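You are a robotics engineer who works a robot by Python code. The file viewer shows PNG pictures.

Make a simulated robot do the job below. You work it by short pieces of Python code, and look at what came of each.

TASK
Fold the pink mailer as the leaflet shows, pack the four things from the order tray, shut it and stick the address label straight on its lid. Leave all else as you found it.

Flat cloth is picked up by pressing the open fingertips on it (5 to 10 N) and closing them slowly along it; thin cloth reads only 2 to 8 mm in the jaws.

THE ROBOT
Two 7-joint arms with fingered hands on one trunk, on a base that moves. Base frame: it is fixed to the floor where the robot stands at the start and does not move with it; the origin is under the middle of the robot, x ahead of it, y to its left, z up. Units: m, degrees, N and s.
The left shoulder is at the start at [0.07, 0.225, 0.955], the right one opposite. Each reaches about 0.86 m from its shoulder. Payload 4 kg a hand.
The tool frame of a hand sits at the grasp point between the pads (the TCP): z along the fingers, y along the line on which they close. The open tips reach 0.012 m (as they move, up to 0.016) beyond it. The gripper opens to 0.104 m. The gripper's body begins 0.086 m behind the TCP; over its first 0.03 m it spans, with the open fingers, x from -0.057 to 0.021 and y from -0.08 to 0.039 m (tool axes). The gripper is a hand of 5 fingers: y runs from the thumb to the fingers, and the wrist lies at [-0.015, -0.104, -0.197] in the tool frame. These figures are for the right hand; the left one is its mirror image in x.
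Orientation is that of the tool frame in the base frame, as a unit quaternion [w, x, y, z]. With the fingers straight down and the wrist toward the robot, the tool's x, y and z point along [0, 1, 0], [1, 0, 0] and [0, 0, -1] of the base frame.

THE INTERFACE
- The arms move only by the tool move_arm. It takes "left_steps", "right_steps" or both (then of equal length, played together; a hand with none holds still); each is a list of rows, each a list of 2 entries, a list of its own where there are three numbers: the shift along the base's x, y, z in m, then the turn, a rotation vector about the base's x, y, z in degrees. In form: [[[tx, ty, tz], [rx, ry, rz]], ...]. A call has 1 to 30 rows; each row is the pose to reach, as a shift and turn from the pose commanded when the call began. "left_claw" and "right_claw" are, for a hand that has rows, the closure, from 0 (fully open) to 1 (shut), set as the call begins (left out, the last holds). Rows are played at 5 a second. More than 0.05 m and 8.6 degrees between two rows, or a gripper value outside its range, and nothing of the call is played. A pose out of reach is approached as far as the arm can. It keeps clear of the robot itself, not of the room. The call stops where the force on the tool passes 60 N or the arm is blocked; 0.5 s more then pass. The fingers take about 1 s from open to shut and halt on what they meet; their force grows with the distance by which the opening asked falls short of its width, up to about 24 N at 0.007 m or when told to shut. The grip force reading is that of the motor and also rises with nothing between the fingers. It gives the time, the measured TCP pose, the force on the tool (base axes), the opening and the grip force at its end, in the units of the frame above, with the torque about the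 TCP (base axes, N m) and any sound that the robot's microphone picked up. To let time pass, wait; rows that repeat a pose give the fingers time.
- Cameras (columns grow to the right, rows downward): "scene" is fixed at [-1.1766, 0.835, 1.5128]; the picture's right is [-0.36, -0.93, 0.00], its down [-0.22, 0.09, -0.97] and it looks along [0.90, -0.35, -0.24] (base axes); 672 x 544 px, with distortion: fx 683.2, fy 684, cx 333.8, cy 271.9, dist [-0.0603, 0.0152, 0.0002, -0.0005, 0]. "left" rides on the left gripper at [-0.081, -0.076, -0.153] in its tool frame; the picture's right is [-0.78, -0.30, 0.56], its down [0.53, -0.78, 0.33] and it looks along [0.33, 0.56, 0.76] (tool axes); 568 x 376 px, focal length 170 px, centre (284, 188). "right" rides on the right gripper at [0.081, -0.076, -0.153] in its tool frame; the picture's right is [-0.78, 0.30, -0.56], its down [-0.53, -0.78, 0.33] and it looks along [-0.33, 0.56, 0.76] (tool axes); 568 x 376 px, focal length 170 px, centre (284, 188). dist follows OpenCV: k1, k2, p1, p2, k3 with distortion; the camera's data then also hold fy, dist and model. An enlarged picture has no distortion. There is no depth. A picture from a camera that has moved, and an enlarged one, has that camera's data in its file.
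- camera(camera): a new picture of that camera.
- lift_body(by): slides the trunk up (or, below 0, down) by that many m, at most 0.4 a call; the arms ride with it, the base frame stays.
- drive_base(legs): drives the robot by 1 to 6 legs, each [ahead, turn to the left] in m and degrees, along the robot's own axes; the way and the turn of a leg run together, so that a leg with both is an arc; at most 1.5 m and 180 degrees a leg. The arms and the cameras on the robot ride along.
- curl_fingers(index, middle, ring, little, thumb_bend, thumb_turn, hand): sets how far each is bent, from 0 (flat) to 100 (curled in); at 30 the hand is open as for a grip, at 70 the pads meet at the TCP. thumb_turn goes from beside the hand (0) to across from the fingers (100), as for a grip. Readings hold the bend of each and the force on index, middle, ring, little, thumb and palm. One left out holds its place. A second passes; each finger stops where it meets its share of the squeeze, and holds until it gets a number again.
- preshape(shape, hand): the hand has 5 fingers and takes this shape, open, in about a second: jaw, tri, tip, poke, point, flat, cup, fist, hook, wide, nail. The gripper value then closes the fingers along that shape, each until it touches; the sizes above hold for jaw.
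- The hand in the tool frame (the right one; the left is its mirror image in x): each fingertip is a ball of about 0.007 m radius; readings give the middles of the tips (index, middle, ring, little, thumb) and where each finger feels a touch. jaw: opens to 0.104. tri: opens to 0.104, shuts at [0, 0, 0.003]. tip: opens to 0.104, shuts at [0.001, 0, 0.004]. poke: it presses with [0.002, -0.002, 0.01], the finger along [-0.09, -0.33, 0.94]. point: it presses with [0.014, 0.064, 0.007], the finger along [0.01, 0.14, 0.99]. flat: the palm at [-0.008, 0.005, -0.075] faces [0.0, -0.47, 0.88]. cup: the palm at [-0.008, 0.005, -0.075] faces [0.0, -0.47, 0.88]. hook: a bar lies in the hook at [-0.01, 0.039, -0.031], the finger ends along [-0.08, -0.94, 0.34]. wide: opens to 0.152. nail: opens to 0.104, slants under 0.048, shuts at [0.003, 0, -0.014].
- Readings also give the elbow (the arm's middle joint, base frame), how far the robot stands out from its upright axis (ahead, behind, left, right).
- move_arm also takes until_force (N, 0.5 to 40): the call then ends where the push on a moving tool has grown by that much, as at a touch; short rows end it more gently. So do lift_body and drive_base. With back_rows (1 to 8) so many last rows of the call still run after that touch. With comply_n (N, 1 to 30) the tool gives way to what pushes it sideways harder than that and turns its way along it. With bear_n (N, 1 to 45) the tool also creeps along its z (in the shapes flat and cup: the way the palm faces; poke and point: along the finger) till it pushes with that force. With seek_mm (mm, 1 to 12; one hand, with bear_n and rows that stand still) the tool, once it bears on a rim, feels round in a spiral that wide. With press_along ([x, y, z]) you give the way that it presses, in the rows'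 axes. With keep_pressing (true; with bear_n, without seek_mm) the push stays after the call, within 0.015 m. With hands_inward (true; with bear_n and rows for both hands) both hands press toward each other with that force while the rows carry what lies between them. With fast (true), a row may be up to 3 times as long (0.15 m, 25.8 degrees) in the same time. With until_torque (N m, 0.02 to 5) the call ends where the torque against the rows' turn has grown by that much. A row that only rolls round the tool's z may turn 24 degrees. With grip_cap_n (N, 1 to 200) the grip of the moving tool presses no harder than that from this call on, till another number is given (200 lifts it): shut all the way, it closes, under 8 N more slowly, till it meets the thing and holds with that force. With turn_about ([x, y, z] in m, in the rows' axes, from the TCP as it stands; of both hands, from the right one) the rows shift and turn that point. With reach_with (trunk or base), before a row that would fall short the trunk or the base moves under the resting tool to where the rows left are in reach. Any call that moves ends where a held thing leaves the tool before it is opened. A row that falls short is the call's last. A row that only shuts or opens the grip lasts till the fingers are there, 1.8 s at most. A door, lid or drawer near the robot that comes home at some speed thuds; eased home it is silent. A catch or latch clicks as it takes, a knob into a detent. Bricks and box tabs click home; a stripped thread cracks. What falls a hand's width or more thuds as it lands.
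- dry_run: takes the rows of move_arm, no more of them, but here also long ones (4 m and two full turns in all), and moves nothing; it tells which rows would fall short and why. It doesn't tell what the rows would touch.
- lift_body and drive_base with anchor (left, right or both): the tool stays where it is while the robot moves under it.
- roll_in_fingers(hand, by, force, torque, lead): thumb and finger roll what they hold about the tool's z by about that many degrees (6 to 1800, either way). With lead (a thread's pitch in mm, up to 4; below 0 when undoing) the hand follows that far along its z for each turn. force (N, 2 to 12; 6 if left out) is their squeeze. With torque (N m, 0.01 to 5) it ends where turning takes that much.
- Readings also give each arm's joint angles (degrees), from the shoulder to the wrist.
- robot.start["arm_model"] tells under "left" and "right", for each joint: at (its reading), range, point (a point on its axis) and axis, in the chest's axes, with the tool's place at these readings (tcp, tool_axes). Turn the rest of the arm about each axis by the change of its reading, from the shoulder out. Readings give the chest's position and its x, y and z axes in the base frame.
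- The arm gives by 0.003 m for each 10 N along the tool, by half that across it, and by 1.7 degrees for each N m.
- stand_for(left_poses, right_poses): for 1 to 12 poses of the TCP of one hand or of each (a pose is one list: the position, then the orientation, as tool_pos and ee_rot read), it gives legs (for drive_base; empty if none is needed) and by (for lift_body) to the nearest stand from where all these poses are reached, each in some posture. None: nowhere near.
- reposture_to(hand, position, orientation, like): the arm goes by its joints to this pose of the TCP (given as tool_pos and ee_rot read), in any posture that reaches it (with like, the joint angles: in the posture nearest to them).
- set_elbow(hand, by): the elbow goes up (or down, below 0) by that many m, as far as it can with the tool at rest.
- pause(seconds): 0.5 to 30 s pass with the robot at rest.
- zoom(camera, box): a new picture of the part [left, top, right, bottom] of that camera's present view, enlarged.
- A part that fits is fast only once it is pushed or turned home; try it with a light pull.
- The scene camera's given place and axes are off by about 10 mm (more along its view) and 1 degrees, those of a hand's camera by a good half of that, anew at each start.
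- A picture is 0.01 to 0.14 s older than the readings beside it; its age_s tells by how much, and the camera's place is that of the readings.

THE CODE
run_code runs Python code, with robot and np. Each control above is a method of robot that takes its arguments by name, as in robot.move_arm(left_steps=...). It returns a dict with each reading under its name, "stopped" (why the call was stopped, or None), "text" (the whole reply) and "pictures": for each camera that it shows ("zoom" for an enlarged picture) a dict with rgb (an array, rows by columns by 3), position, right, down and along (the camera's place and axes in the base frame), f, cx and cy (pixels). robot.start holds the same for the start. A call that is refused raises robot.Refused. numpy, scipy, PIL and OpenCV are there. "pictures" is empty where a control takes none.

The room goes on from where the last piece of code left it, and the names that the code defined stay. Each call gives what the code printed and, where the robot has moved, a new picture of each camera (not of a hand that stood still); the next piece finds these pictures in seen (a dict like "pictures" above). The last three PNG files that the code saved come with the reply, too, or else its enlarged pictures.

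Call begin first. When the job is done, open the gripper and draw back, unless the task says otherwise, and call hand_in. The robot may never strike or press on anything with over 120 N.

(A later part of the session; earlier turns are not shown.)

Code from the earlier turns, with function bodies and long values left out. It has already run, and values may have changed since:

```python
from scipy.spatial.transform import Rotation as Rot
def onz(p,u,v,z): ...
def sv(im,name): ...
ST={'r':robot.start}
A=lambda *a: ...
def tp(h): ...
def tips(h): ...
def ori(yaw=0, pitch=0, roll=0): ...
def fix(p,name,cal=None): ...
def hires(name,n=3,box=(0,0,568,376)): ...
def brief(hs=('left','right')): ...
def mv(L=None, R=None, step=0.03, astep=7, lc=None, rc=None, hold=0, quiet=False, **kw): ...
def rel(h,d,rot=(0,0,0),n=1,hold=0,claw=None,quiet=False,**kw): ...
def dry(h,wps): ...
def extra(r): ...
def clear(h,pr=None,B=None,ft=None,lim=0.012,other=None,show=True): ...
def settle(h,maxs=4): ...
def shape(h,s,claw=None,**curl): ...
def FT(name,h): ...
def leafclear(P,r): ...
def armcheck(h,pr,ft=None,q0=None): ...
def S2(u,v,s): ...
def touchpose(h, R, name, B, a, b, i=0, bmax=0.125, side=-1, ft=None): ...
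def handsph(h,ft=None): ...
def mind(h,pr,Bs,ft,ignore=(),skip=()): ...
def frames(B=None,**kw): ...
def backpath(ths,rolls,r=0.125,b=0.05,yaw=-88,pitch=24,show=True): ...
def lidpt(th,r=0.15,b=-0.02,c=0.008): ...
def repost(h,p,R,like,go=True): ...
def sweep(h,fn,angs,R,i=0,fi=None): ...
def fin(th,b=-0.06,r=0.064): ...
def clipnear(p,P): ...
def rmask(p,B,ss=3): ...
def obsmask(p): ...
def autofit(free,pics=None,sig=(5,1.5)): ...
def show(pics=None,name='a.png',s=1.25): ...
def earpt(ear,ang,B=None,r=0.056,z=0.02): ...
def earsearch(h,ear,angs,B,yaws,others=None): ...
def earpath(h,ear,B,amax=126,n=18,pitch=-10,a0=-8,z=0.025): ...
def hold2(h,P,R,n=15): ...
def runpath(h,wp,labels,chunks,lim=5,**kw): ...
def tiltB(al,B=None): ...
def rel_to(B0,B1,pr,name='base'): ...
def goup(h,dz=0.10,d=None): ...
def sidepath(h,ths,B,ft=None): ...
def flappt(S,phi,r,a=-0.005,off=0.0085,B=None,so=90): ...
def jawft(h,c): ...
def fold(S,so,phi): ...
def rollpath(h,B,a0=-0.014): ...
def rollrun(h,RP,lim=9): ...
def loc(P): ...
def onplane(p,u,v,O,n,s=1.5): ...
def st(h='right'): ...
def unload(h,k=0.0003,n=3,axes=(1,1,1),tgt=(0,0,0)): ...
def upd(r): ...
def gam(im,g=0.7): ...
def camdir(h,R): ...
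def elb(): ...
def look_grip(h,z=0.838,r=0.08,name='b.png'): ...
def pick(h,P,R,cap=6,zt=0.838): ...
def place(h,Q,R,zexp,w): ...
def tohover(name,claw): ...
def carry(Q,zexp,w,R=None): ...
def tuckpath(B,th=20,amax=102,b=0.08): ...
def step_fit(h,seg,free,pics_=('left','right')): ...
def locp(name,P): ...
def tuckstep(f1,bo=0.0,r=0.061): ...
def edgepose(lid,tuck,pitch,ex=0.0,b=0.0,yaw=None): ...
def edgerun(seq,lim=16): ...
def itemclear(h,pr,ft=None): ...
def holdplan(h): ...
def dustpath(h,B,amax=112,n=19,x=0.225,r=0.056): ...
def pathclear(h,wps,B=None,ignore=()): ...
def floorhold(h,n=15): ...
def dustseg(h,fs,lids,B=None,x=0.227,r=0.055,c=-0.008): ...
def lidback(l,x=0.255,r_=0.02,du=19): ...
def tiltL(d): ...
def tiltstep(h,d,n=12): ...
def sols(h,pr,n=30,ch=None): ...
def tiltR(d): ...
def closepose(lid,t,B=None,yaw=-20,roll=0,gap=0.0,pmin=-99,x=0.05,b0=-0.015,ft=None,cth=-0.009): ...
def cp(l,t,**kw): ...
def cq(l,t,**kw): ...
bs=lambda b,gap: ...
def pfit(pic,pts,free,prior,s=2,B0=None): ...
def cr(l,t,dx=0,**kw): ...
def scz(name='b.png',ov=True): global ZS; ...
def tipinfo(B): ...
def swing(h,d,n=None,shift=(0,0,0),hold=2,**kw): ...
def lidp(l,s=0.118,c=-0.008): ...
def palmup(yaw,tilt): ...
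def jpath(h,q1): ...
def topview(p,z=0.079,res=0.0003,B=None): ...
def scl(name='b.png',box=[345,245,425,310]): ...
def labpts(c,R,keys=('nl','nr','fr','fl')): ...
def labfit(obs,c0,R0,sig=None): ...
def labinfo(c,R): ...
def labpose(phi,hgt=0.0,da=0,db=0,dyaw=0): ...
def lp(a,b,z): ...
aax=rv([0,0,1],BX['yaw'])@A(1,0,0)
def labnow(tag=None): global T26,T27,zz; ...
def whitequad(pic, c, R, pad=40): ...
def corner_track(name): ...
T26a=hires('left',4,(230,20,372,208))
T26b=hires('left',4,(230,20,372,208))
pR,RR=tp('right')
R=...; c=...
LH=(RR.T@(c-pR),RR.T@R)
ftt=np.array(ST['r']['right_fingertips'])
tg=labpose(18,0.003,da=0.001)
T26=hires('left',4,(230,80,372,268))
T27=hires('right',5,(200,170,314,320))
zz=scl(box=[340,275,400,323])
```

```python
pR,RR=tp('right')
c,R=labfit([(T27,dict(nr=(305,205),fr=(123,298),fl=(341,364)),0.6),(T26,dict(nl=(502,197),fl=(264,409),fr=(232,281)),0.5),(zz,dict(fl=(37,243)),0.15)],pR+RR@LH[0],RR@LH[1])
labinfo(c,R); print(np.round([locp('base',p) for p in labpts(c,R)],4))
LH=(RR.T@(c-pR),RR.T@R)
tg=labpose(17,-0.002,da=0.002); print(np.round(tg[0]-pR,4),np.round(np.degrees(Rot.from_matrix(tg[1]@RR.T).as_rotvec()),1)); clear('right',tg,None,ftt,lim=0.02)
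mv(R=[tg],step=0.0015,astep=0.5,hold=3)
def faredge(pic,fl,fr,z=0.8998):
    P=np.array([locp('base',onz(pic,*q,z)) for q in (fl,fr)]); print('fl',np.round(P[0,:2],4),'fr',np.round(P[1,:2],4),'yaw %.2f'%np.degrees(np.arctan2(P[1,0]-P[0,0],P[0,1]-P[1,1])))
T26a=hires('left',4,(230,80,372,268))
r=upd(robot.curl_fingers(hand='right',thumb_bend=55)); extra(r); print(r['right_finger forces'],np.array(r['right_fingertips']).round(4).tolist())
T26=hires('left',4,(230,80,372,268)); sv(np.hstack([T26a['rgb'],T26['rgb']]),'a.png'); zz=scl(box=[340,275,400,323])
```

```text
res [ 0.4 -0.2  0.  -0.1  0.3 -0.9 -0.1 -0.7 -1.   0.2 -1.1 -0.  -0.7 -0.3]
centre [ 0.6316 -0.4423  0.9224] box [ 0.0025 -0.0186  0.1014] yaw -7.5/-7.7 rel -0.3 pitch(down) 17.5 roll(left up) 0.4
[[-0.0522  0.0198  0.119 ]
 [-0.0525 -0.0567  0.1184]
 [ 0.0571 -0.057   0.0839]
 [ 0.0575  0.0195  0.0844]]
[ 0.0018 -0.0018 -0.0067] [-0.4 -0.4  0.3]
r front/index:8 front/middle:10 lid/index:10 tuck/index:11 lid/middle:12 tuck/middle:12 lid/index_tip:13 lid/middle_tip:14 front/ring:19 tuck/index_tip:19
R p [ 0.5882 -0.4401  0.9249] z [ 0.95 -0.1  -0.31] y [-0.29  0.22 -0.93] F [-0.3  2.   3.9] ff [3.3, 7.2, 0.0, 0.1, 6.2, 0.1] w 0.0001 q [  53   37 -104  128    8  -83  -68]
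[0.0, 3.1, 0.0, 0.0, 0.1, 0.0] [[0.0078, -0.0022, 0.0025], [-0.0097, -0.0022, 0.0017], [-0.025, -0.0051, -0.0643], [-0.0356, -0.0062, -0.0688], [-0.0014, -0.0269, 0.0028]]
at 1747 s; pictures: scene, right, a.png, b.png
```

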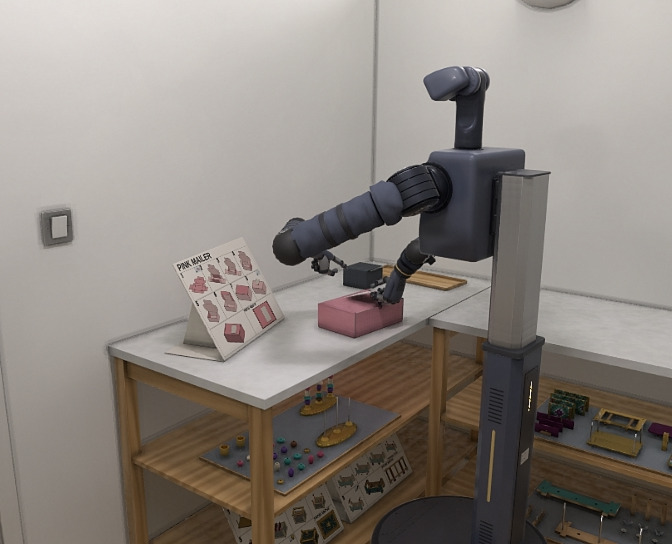

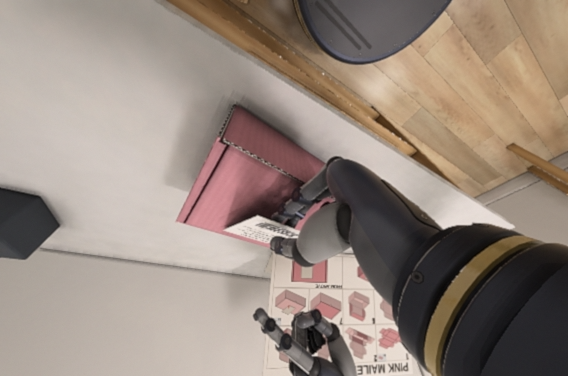

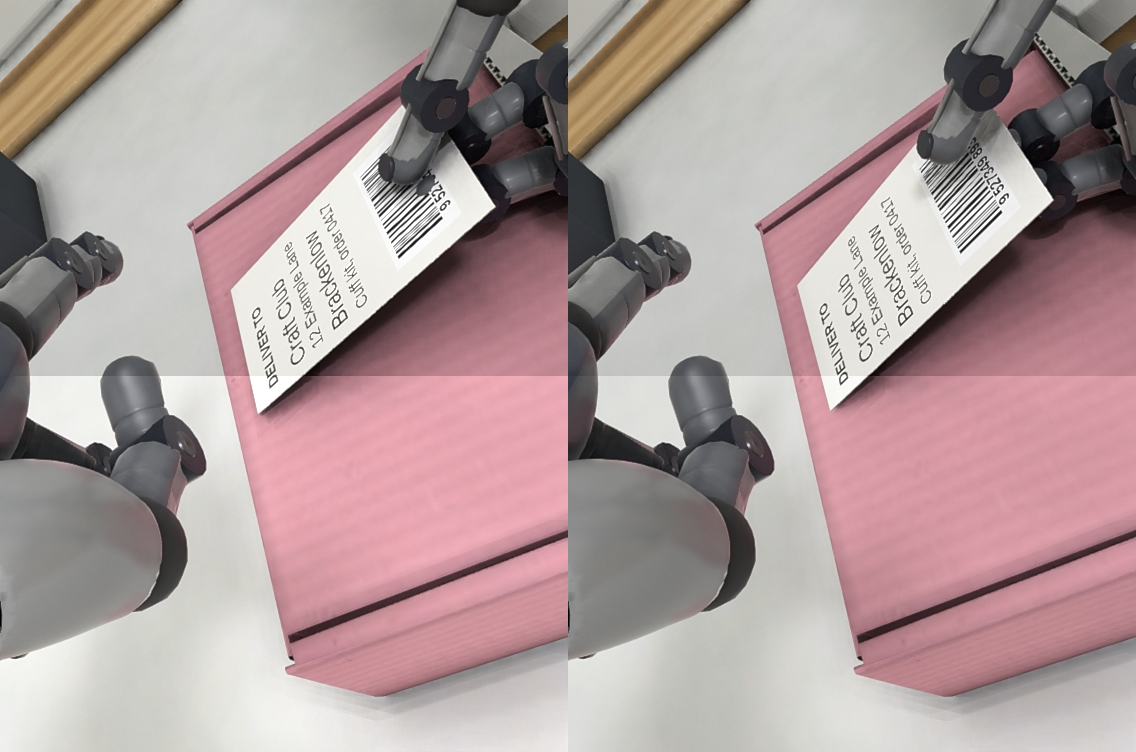

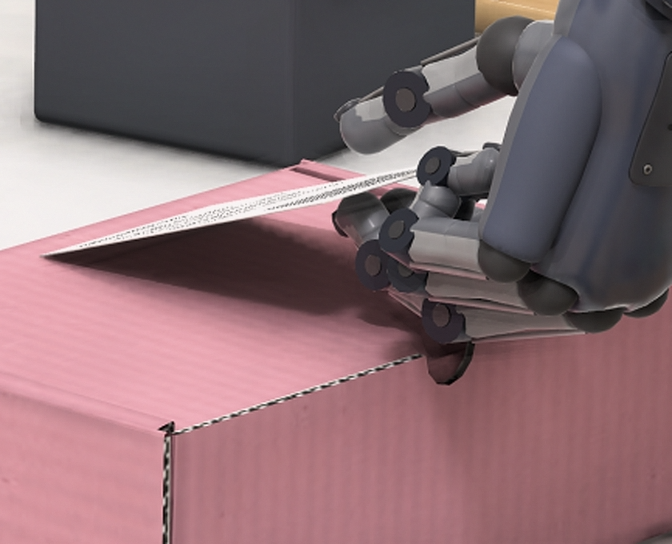

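```python
faredge(T26,(263,410),(229,286)); print('back edge',np.round([locp('base',onz(T26,*q,0.8998)) for q in [(195,232),(290,637)]],4))
r=rel('right',[0,0,0.004],n=4,hold=2)
T26a=hires('left',4,(230,80,372,268))
r=rel('right',-aax*0.007,n=7,hold=2)
T26=hires('left',4,(230,80,372,268)); sv(np.hstack([T26a['rgb'],T26['rgb']]),'a.png'); zz=scl(box=[340,275,400,323])
```

```text
fl [0.0595 0.0156] fr [ 0.0603 -0.0602] yaw 0.62
back edge [[ 0.0715 -0.1106  0.0788]
 [ 0.0712  0.108   0.0788]]
R p [ 0.5883 -0.4407  0.9276] z [ 0.95 -0.09 -0.31] y [-0.28  0.21 -0.93] F [0.  0.6 0.8] ff [0.0, 0.0, 0.0, 0.1, 0.1, 0.0] w 0.0129 q [  54   37 -104  128    8  -83  -69]
R p [ 0.581  -0.4403  0.9275] z [ 0.95 -0.09 -0.31] y [-0.28  0.21 -0.93] F [ 0.3 -1.2  0.2] ff [0.0, 0.1, 0.1, 0.0, 0.1, 0.1] w 0.0129 q [  53   37 -105  129    7  -84  -68]
at 1751 s; pictures: scene, right, a.png, b.png
```

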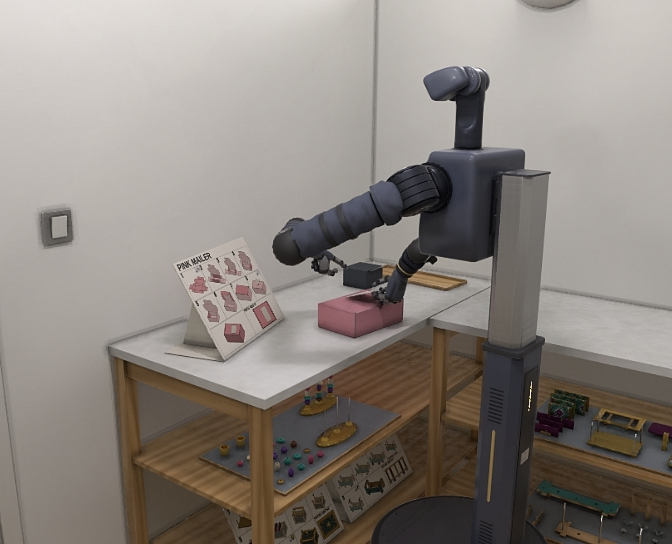

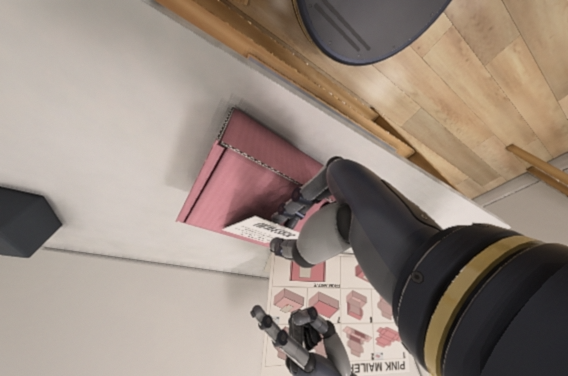

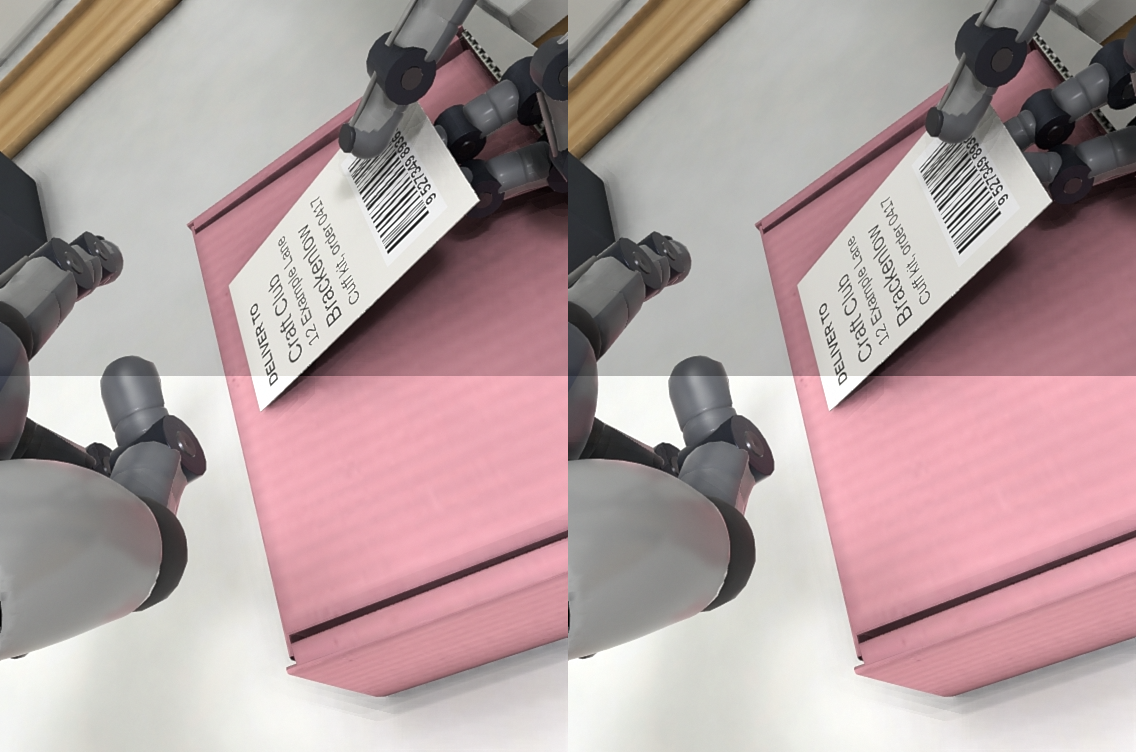

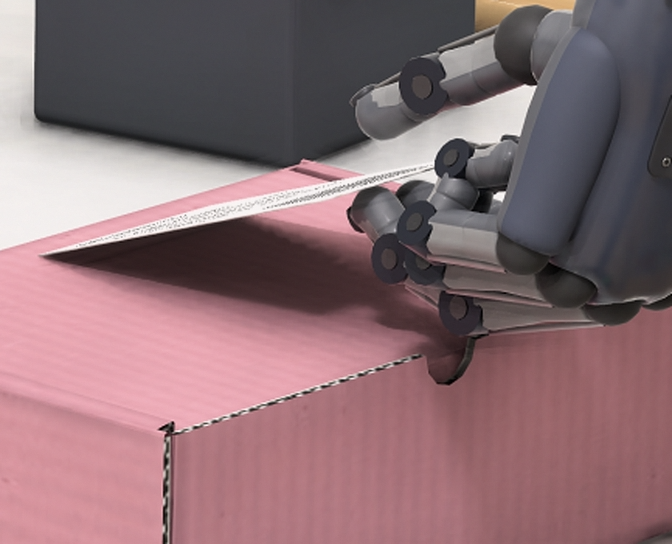

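```python
rel('right',aax*0.006,n=6,hold=2,quiet=True)
r=rel('right',[0,0,0],claw=1.0,hold=8,grip_cap_n=4,quiet=True); settle('right'); brief(['right'])
T26a=hires('left',4,(230,80,372,268))
rel('right',-aax*0.0058,n=6,hold=3)
r=upd(robot.curl_fingers(hand='right',thumb_bend=55)); extra(r); print(r['right_finger forces'],np.array(r['right_fingertips']).round(4).tolist())
T26=hires('left',4,(230,80,372,268)); sv(np.hstack([T26a['rgb'],T26['rgb']]),'a.png'); zz=scl(box=[340,275,400,323])
```

```text
R p [ 0.5862 -0.4406  0.9284] z [ 0.95 -0.1  -0.31] y [-0.28  0.21 -0.93] F [-0.5  0.2  0.3] ff [2.9, 1.6, 0.0, 0.0, 4.6, 0.1] w 0.0 q [  53   37 -104  128    8  -84  -68]
R p [ 0.5819 -0.4391  0.9287] z [ 0.95 -0.1  -0.31] y [-0.28  0.21 -0.93] F [0.3 0.3 0.1] ff [3.2, 2.0, 0.0, 0.0, 5.1, 0.1] w 0.0 q [  53   37 -105  129    7  -84  -68]
[0.1, 0.0, 0.1, 0.0, 0.0, 0.1] [[0.0076, -0.0035, 0.0017], [-0.0095, 0.0014, 0.0036], [-0.0244, -0.0062, -0.0624], [-0.0368, -0.0062, -0.0682], [-0.0011, -0.0221, 0.0046]]
at 1758 s; pictures: scene, right, a.png, b.png
```

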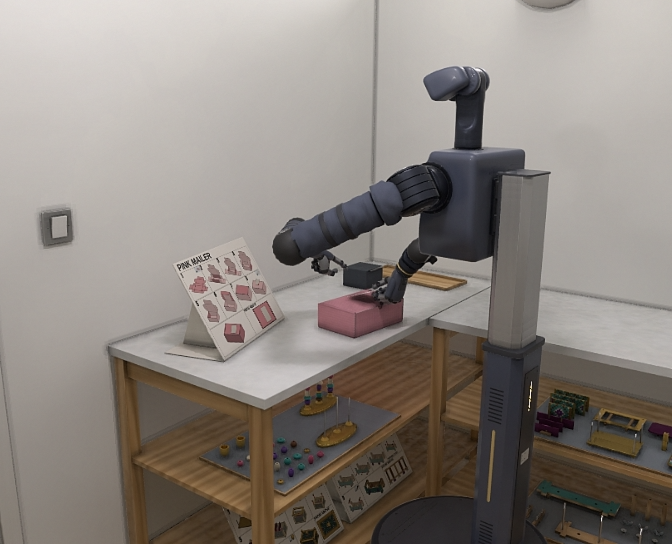

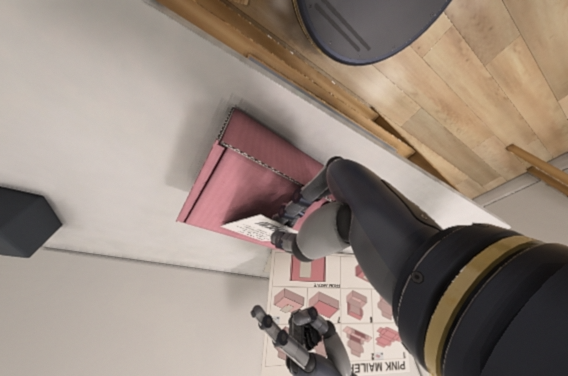

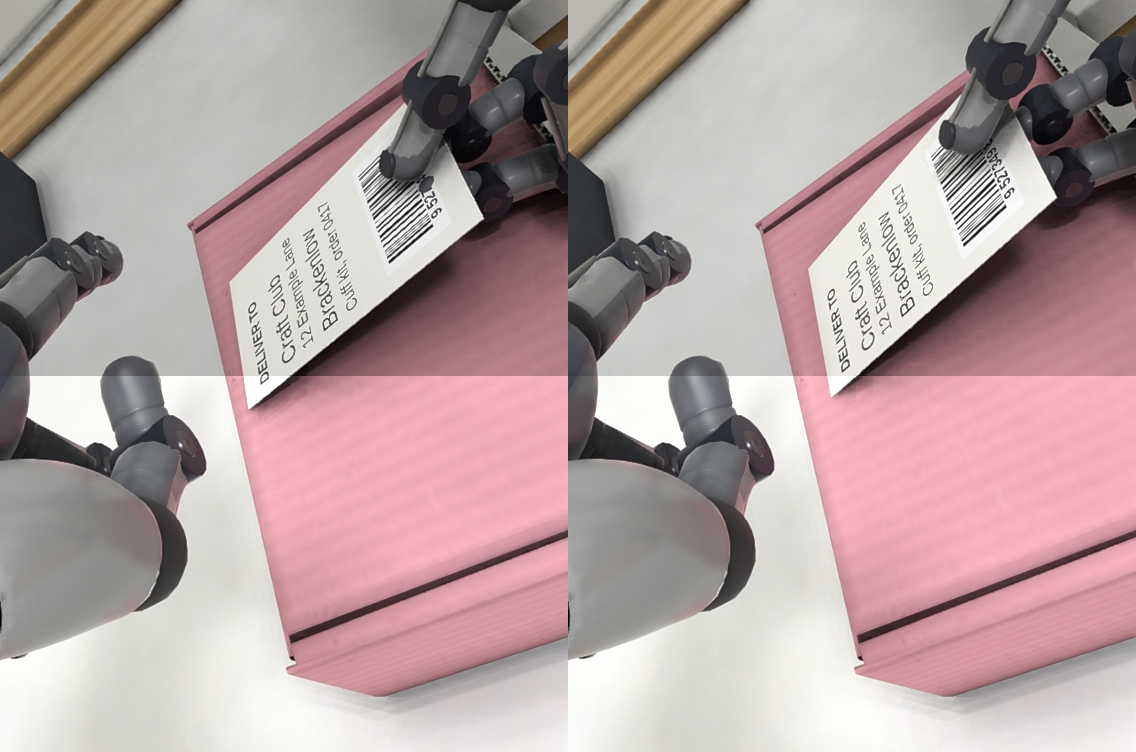

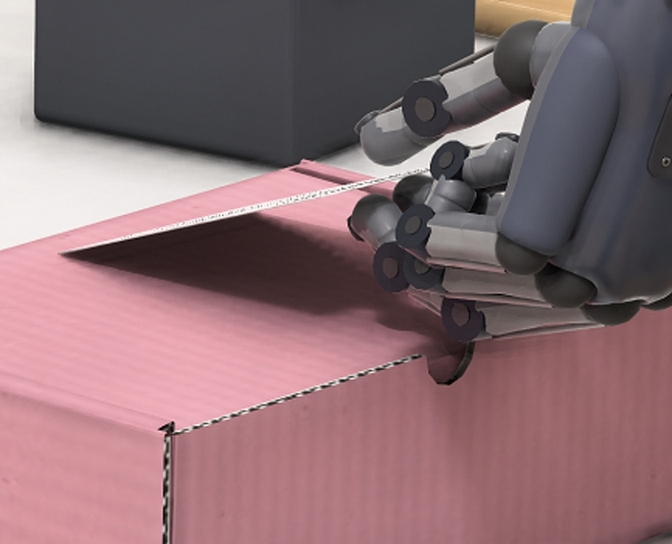

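```python
faredge(T26,(263,397),(240,268))
T27=hires('right',5,(200,170,314,320)); sv(T27['rgb'],'c.png')
pR,RR=tp('right')
c,R=labfit([(T26,dict(nl=(488,197),fl=(263,397),fr=(240,268)),0.5),(zz,dict(fl=(58,254)),0.3)],pR+RR@LH[0],RR@LH[1])
labinfo(c,R); print(np.round([locp('base',p) for p in labpts(c,R)],4)); print('tips in label frame',np.round((tips('right')[[0,1,4]]-c)@R,4))
```

```text
fl [0.0581 0.0096] fr [ 0.0525 -0.0666] yaw -4.21
res [ 0.  -0.1  0.  -0.4  0.  -0.1 -0.6  0.3]
centre [ 0.6301 -0.4496  0.9186] box [ 0.002  -0.026   0.0976] yaw -11.5/-11.5 rel -4.1 pitch(down) 20.3 roll(left up) 0.0
[[-0.0491  0.016   0.1176]
 [-0.0546 -0.0603  0.1175]
 [ 0.053  -0.068   0.0776]
 [ 0.0585  0.0083  0.0777]]
tips in label frame [[-0.0473 -0.0072 -0.0053]
 [-0.047   0.0106 -0.0075]
 [-0.0458 -0.0012  0.0145]]
at 1758 s; pictures: c.png
```

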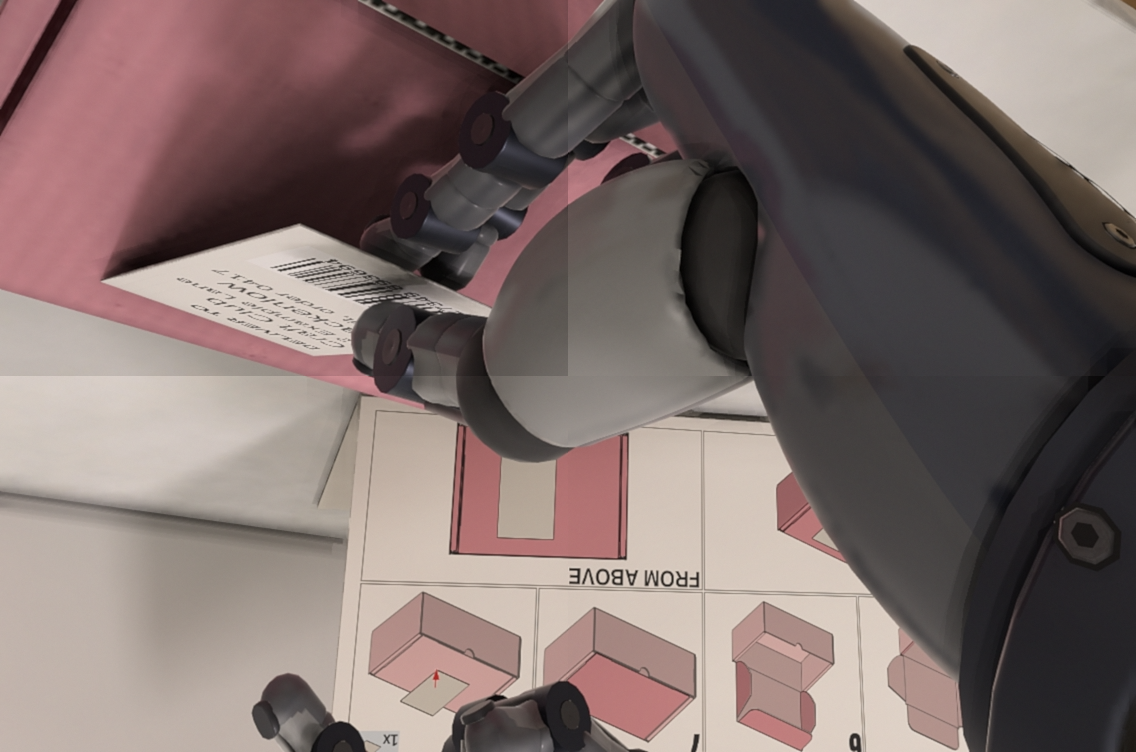

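```python
rel('right',aax*0.004,n=4,hold=2,quiet=True)
r=rel('right',[0,0,0],claw=1.0,hold=8,grip_cap_n=5,quiet=True); settle('right')
rel('right',[0,0,0.004],n=4,hold=4)
T26=hires('left',4,(230,80,372,268)); sv(T26['rgb'],'a.png')
T27=hires('right',5,(200,170,314,320)); sv(T27['rgb'],'c.png'); zz=scl(box=[335,272,395,320])
```

```text
R p [ 0.5837 -0.4399  0.9316] z [ 0.95 -0.1  -0.31] y [-0.28  0.21 -0.93] F [-0.6 -0.5 -0.1] ff [1.9, 1.5, 0.0, 0.0, 3.6, 0.1] w 0.0 q [  54   37 -105  129    8  -84  -68]
at 1764 s; pictures: scene, right, a.png, c.png, b.png
```

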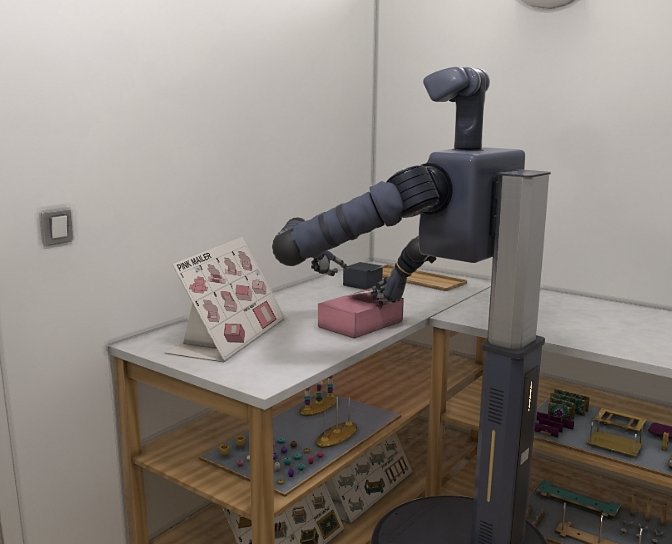

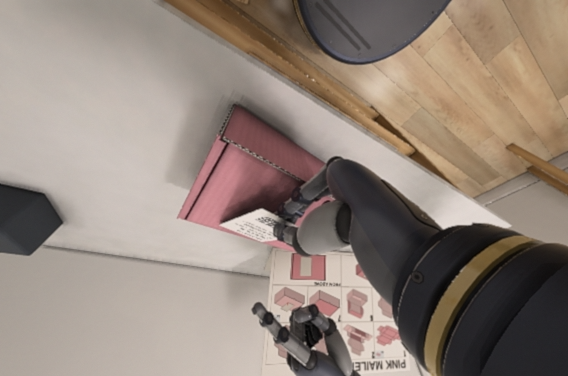

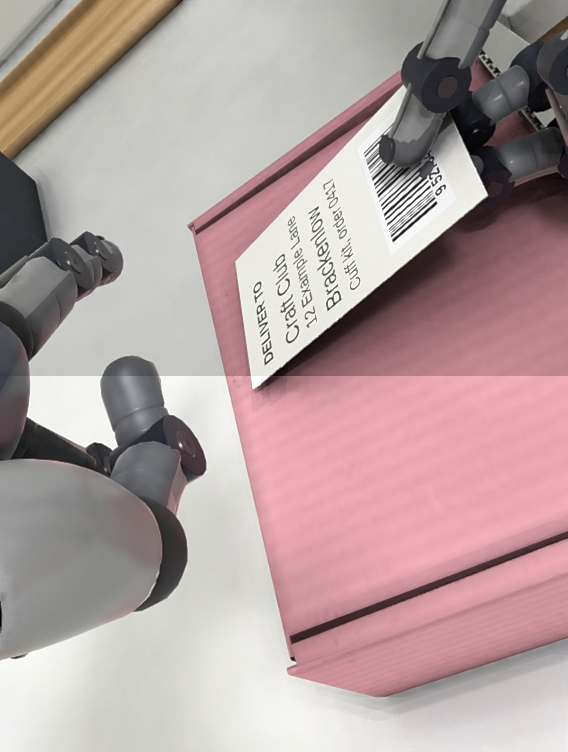

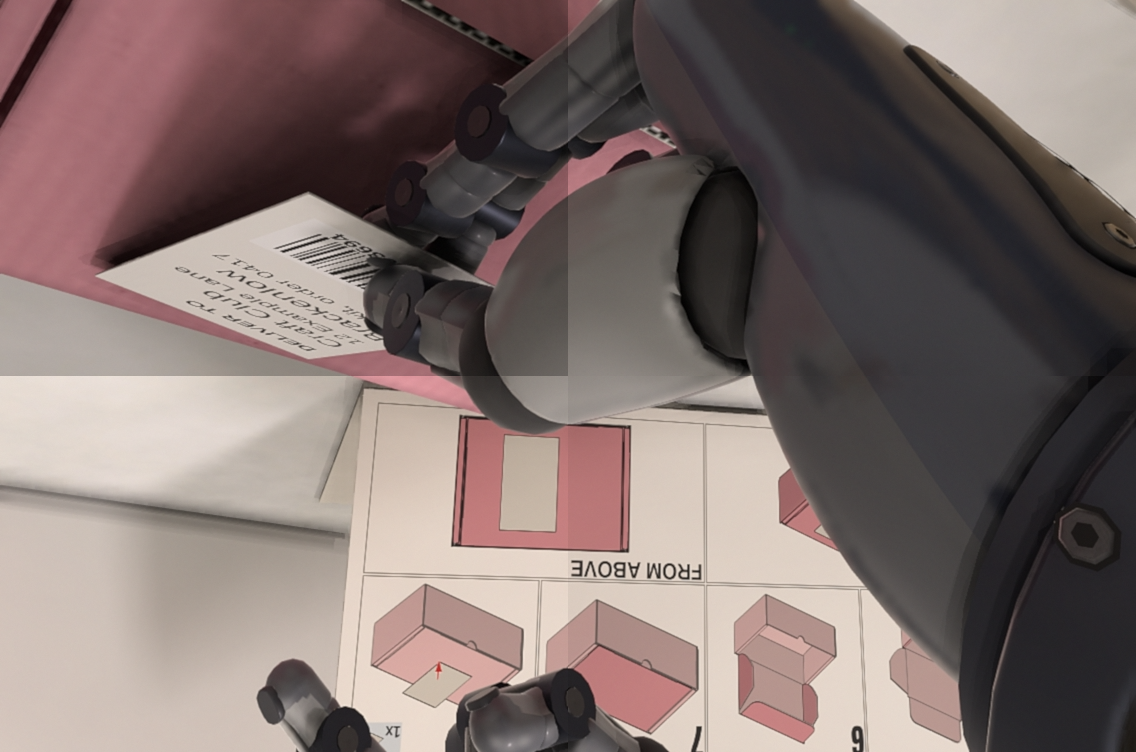

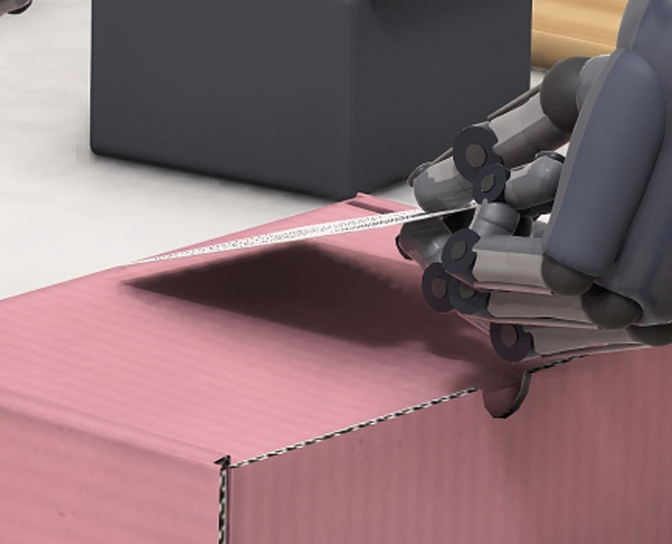

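```python
pR,RR=tp('right')
c,R=labfit([(T27,dict(nr=(307,192),fr=(96,275),fl=(310,359)),0.6),(T26,dict(nl=(487,196),fl=(254,390),fr=(235,261)),0.5),(zz,dict(fl=(119,265)),0.15)],pR+RR@LH[0],RR@LH[1])
labinfo(c,R); print(np.round([locp('base',p) for p in labpts(c,R)],4))
LH=(RR.T@(c-pR),RR.T@R); ftt=np.array(ST['r']['right_fingertips'])
tg=labpose(19,0.002,da=-0.003,db=-0.001); print(np.round(tg[0],4),np.round(tg[0]-pR,4),np.round(np.degrees(Rot.from_matrix(tg[1]@RR.T).as_rotvec()),1)); clear('right',tg,None,ftt,lim=0.02)
mv(R=[tg],step=0.002,astep=0.7,hold=4)
T26=hires('left',4,(230,80,372,268)); sv(T26['rgb'],'a.png')
T27=hires('right',5,(200,170,314,320)); sv(T27['rgb'],'c.png'); zz=scl(box=[335,272,395,320])
```

```text
res [ 0.6 -0.2  0.   0.4 -0.2 -1.4 -0.2 -1.3 -1.2  0.1 -0.9  0.7 -1.3 -0. ]
centre [ 0.6302 -0.4501  0.9222] box [ 0.0021 -0.0264  0.1012] yaw -11.8/-12.2 rel -4.8 pitch(down) 17.8 roll(left up) 1.3
[[-0.0492  0.0159  0.1196]
 [-0.0556 -0.0603  0.1179]
 [ 0.0535 -0.0687  0.0827]
 [ 0.0599  0.0075  0.0844]]
[ 0.5819 -0.438   0.9324] [-0.0018  0.0019  0.0008] [-1.   1.4  4.8]
r front/middle:18 lid/middle:20 tuck/middle:20
R p [ 0.5829 -0.438   0.9313] z [ 0.94 -0.03 -0.33] y [-0.32  0.18 -0.93] F [0.2 0.2 0.2] ff [2.1, 1.6, 0.0, 0.0, 3.6, 0.1] w 0.0 q [  56   38 -106  130   10  -82  -72]
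at 1766 s; pictures: scene, right, a.png, c.png, b.png
```

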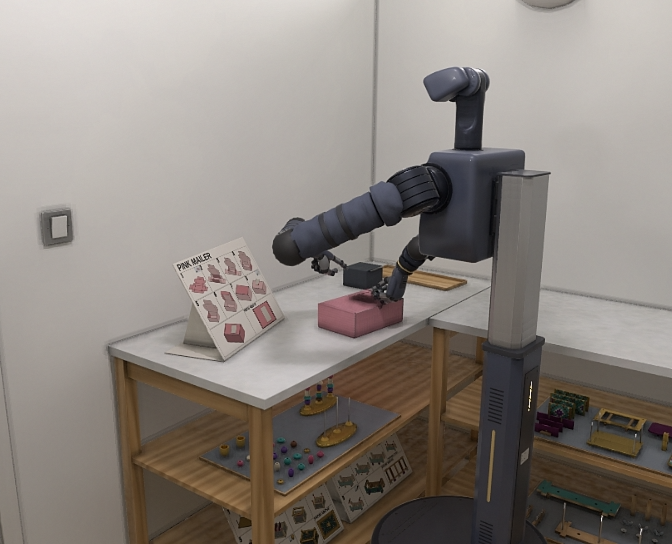

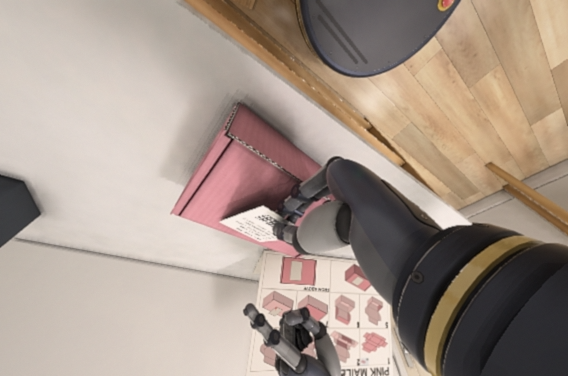

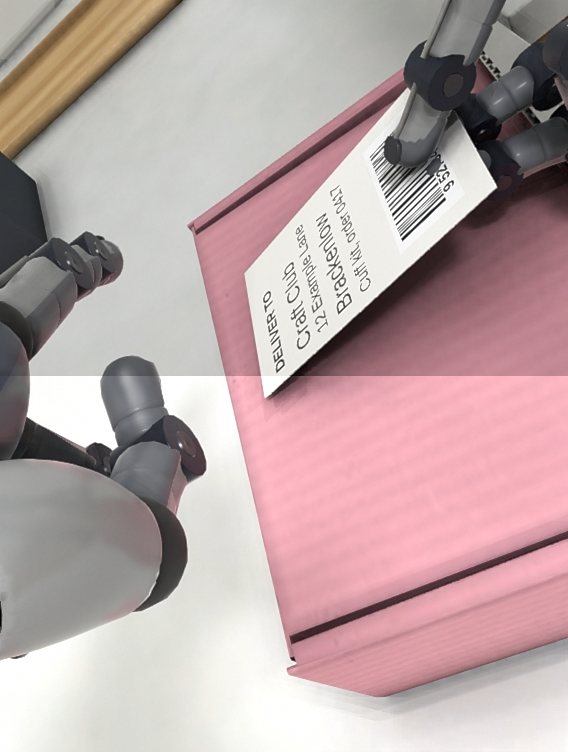

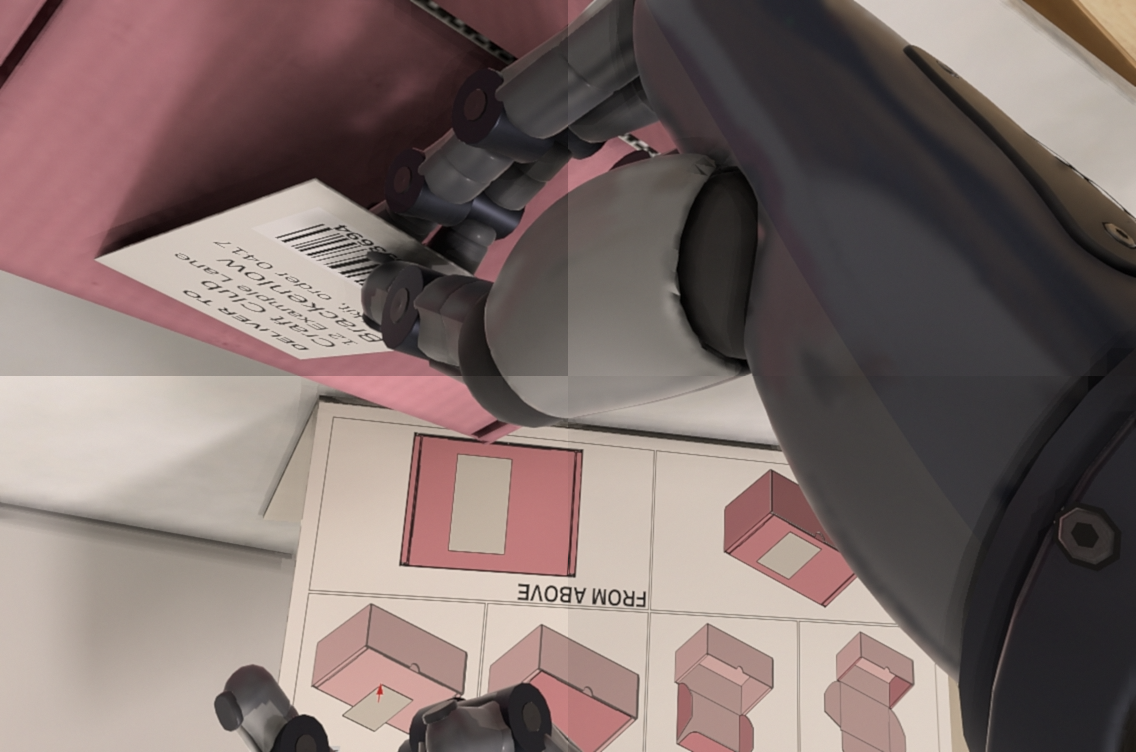

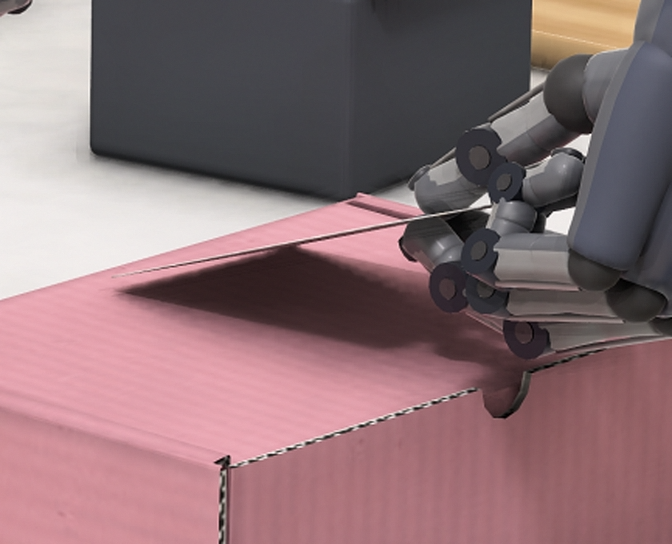

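```python
r=rel('right',[0,0,0.002],claw=1.0,hold=10,grip_cap_n=7,quiet=True); settle('right'); upd(robot.pause(seconds=2)); brief(['right']); print(np.array(ST['r']['right_fingertips']).round(4).tolist())
T26=hires('left',4,(230,80,372,268)); sv(T26['rgb'],'a.png')
T27=hires('right',5,(200,170,314,320)); sv(T27['rgb'],'c.png'); zz=scl(box=[335,272,395,320])
```

```text
R p [ 0.5818 -0.4382  0.9335] z [ 0.94 -0.03 -0.33] y [-0.32  0.18 -0.93] F [-0.6 -0.4 -0.3] ff [4.1, 1.8, 0.0, 0.1, 5.9, 0.1] w 0.0 q [  56   38 -106  130   10  -82  -72]
[[0.0074, -0.0021, 0.002], [-0.0092, 0.0011, 0.0025], [-0.0255, -0.0056, -0.0646], [-0.0373, -0.0059, -0.0691], [-0.0002, -0.0122, 0.0028]]
at 1771 s; pictures: scene, a.png, c.png, b.png
```

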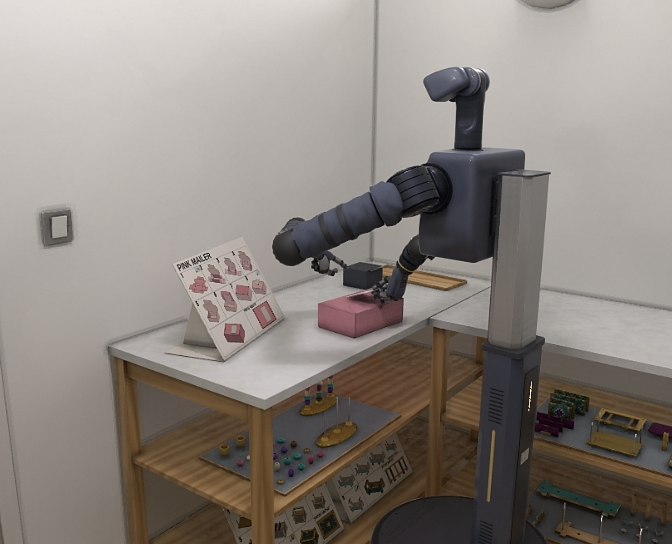

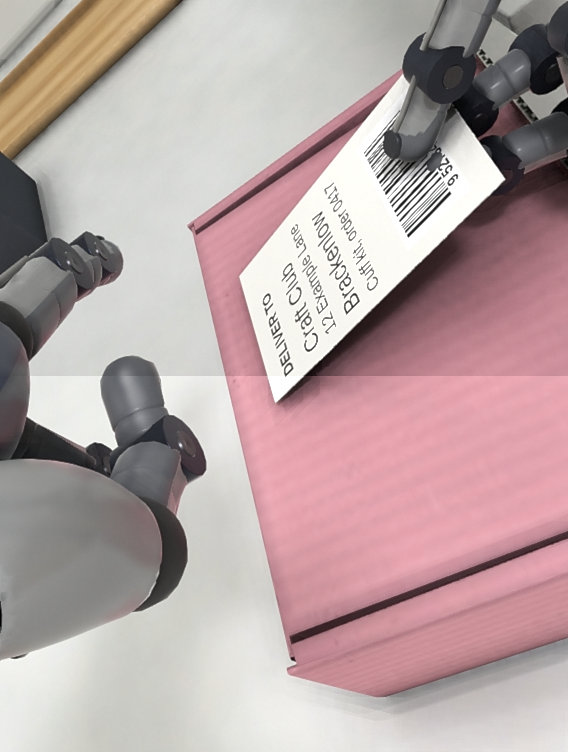

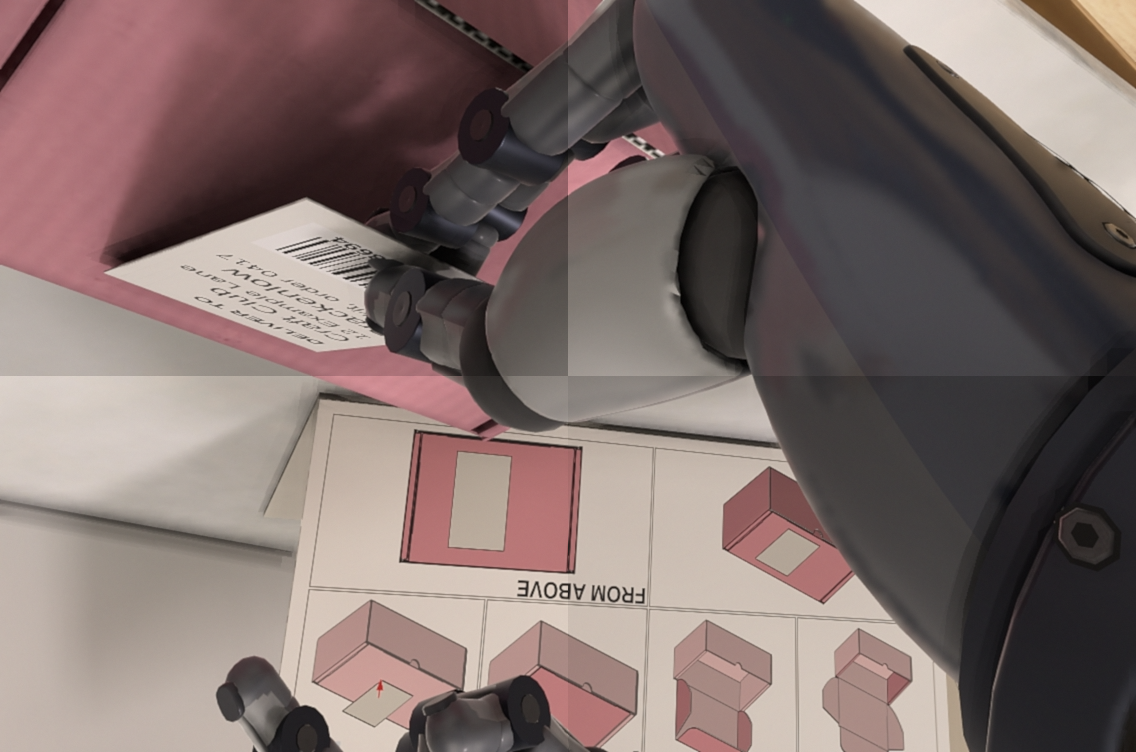

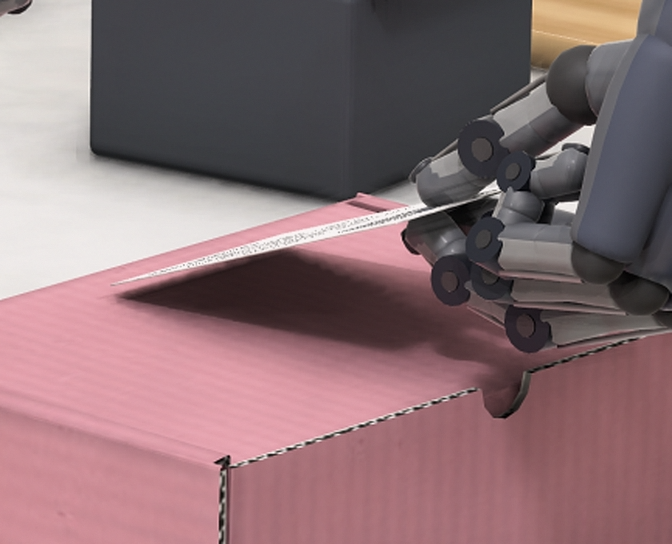

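```python
pR,RR=tp('right')
c,R=labfit([(T27,dict(nr=(306,198),fr=(104,272),fl=(319,352)),0.6),(T26,dict(nl=(505,178),fl=(276,403),fr=(239,276)),0.5),(zz,dict(fl=(109,286)),0.15)],pR+RR@LH[0],RR@LH[1])
labinfo(c,R); print(np.round([locp('base',p) for p in labpts(c,R)],4))
LH=(RR.T@(c-pR),RR.T@R); ftt=np.array(ST['r']['right_fingertips'])
tg=labpose(19,-0.0015,da=-0.003,db=-0.001); print(np.round(tg[0],4),np.round(tg[0]-pR,4),np.round(np.degrees(Rot.from_matrix(tg[1]@RR.T).as_rotvec()),1)); clear('right',tg,None,ftt,lim=0.02)
mv(R=[tg],step=0.0012,astep=0.5,hold=4)
T26a=hires('left',4,(230,80,372,268))
r=upd(robot.curl_fingers(hand='right',thumb_bend=55)); extra(r); print(r['right_finger forces'],np.array(r['right_fingertips']).round(4).tolist())
T26=hires('left',4,(230,80,372,268)); sv(np.hstack([T26a['rgb'],T26['rgb']]),'a.png'); zz=scl(box=[340,275,400,323])
```

```text
res [ 0.6 -0.4  0.9  0.3  0.3 -1.9 -1.  -1.  -1.5 -0.1 -1.9 -0.1 -0.6 -0.8]
centre [ 0.6282 -0.4445  0.9243] box [-0.0006 -0.0211  0.1033] yaw -6.7/-6.5 rel 0.9 pitch(down) 20.3 roll(left up) -0.5
[[-0.0551  0.0165  0.1229]
 [-0.0539 -0.06    0.1236]
 [ 0.0539 -0.0587  0.0838]
 [ 0.0528  0.0178  0.0831]]
[ 0.5824 -0.4375  0.9267] [ 0.0006  0.0007 -0.0068] [ 0.4 -1.3 -0.9]
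r front/middle:10 lid/middle:11 tuck/middle:11 front/index:13 lid/middle_tip:14 lid/index:14 tuck/index:14 lid/index_tip:16 front/middle_tip:18 tuck/middle_tip:18 tuck/index_tip:20
R p [ 0.5828 -0.4377  0.9282] z [ 0.95 -0.04 -0.31] y [-0.3   0.18 -0.94] F [-0.8 -0.1 -0.5] ff [4.1, 1.9, 0.0, 0.0, 6.0, 0.0] w 0.0 q [  55   38 -106  129    8  -82  -70]
[0.0, 0.0, 0.0, 0.0, 0.0, 0.0] [[0.0084, -0.002, 0.0016], [-0.0087, 0.0012, 0.0036], [-0.0255, -0.0056, -0.0646], [-0.0359, -0.006, -0.0688], [-0.001, -0.0281, 0.0028]]
at 1774 s; pictures: scene, right, a.png, b.png
```

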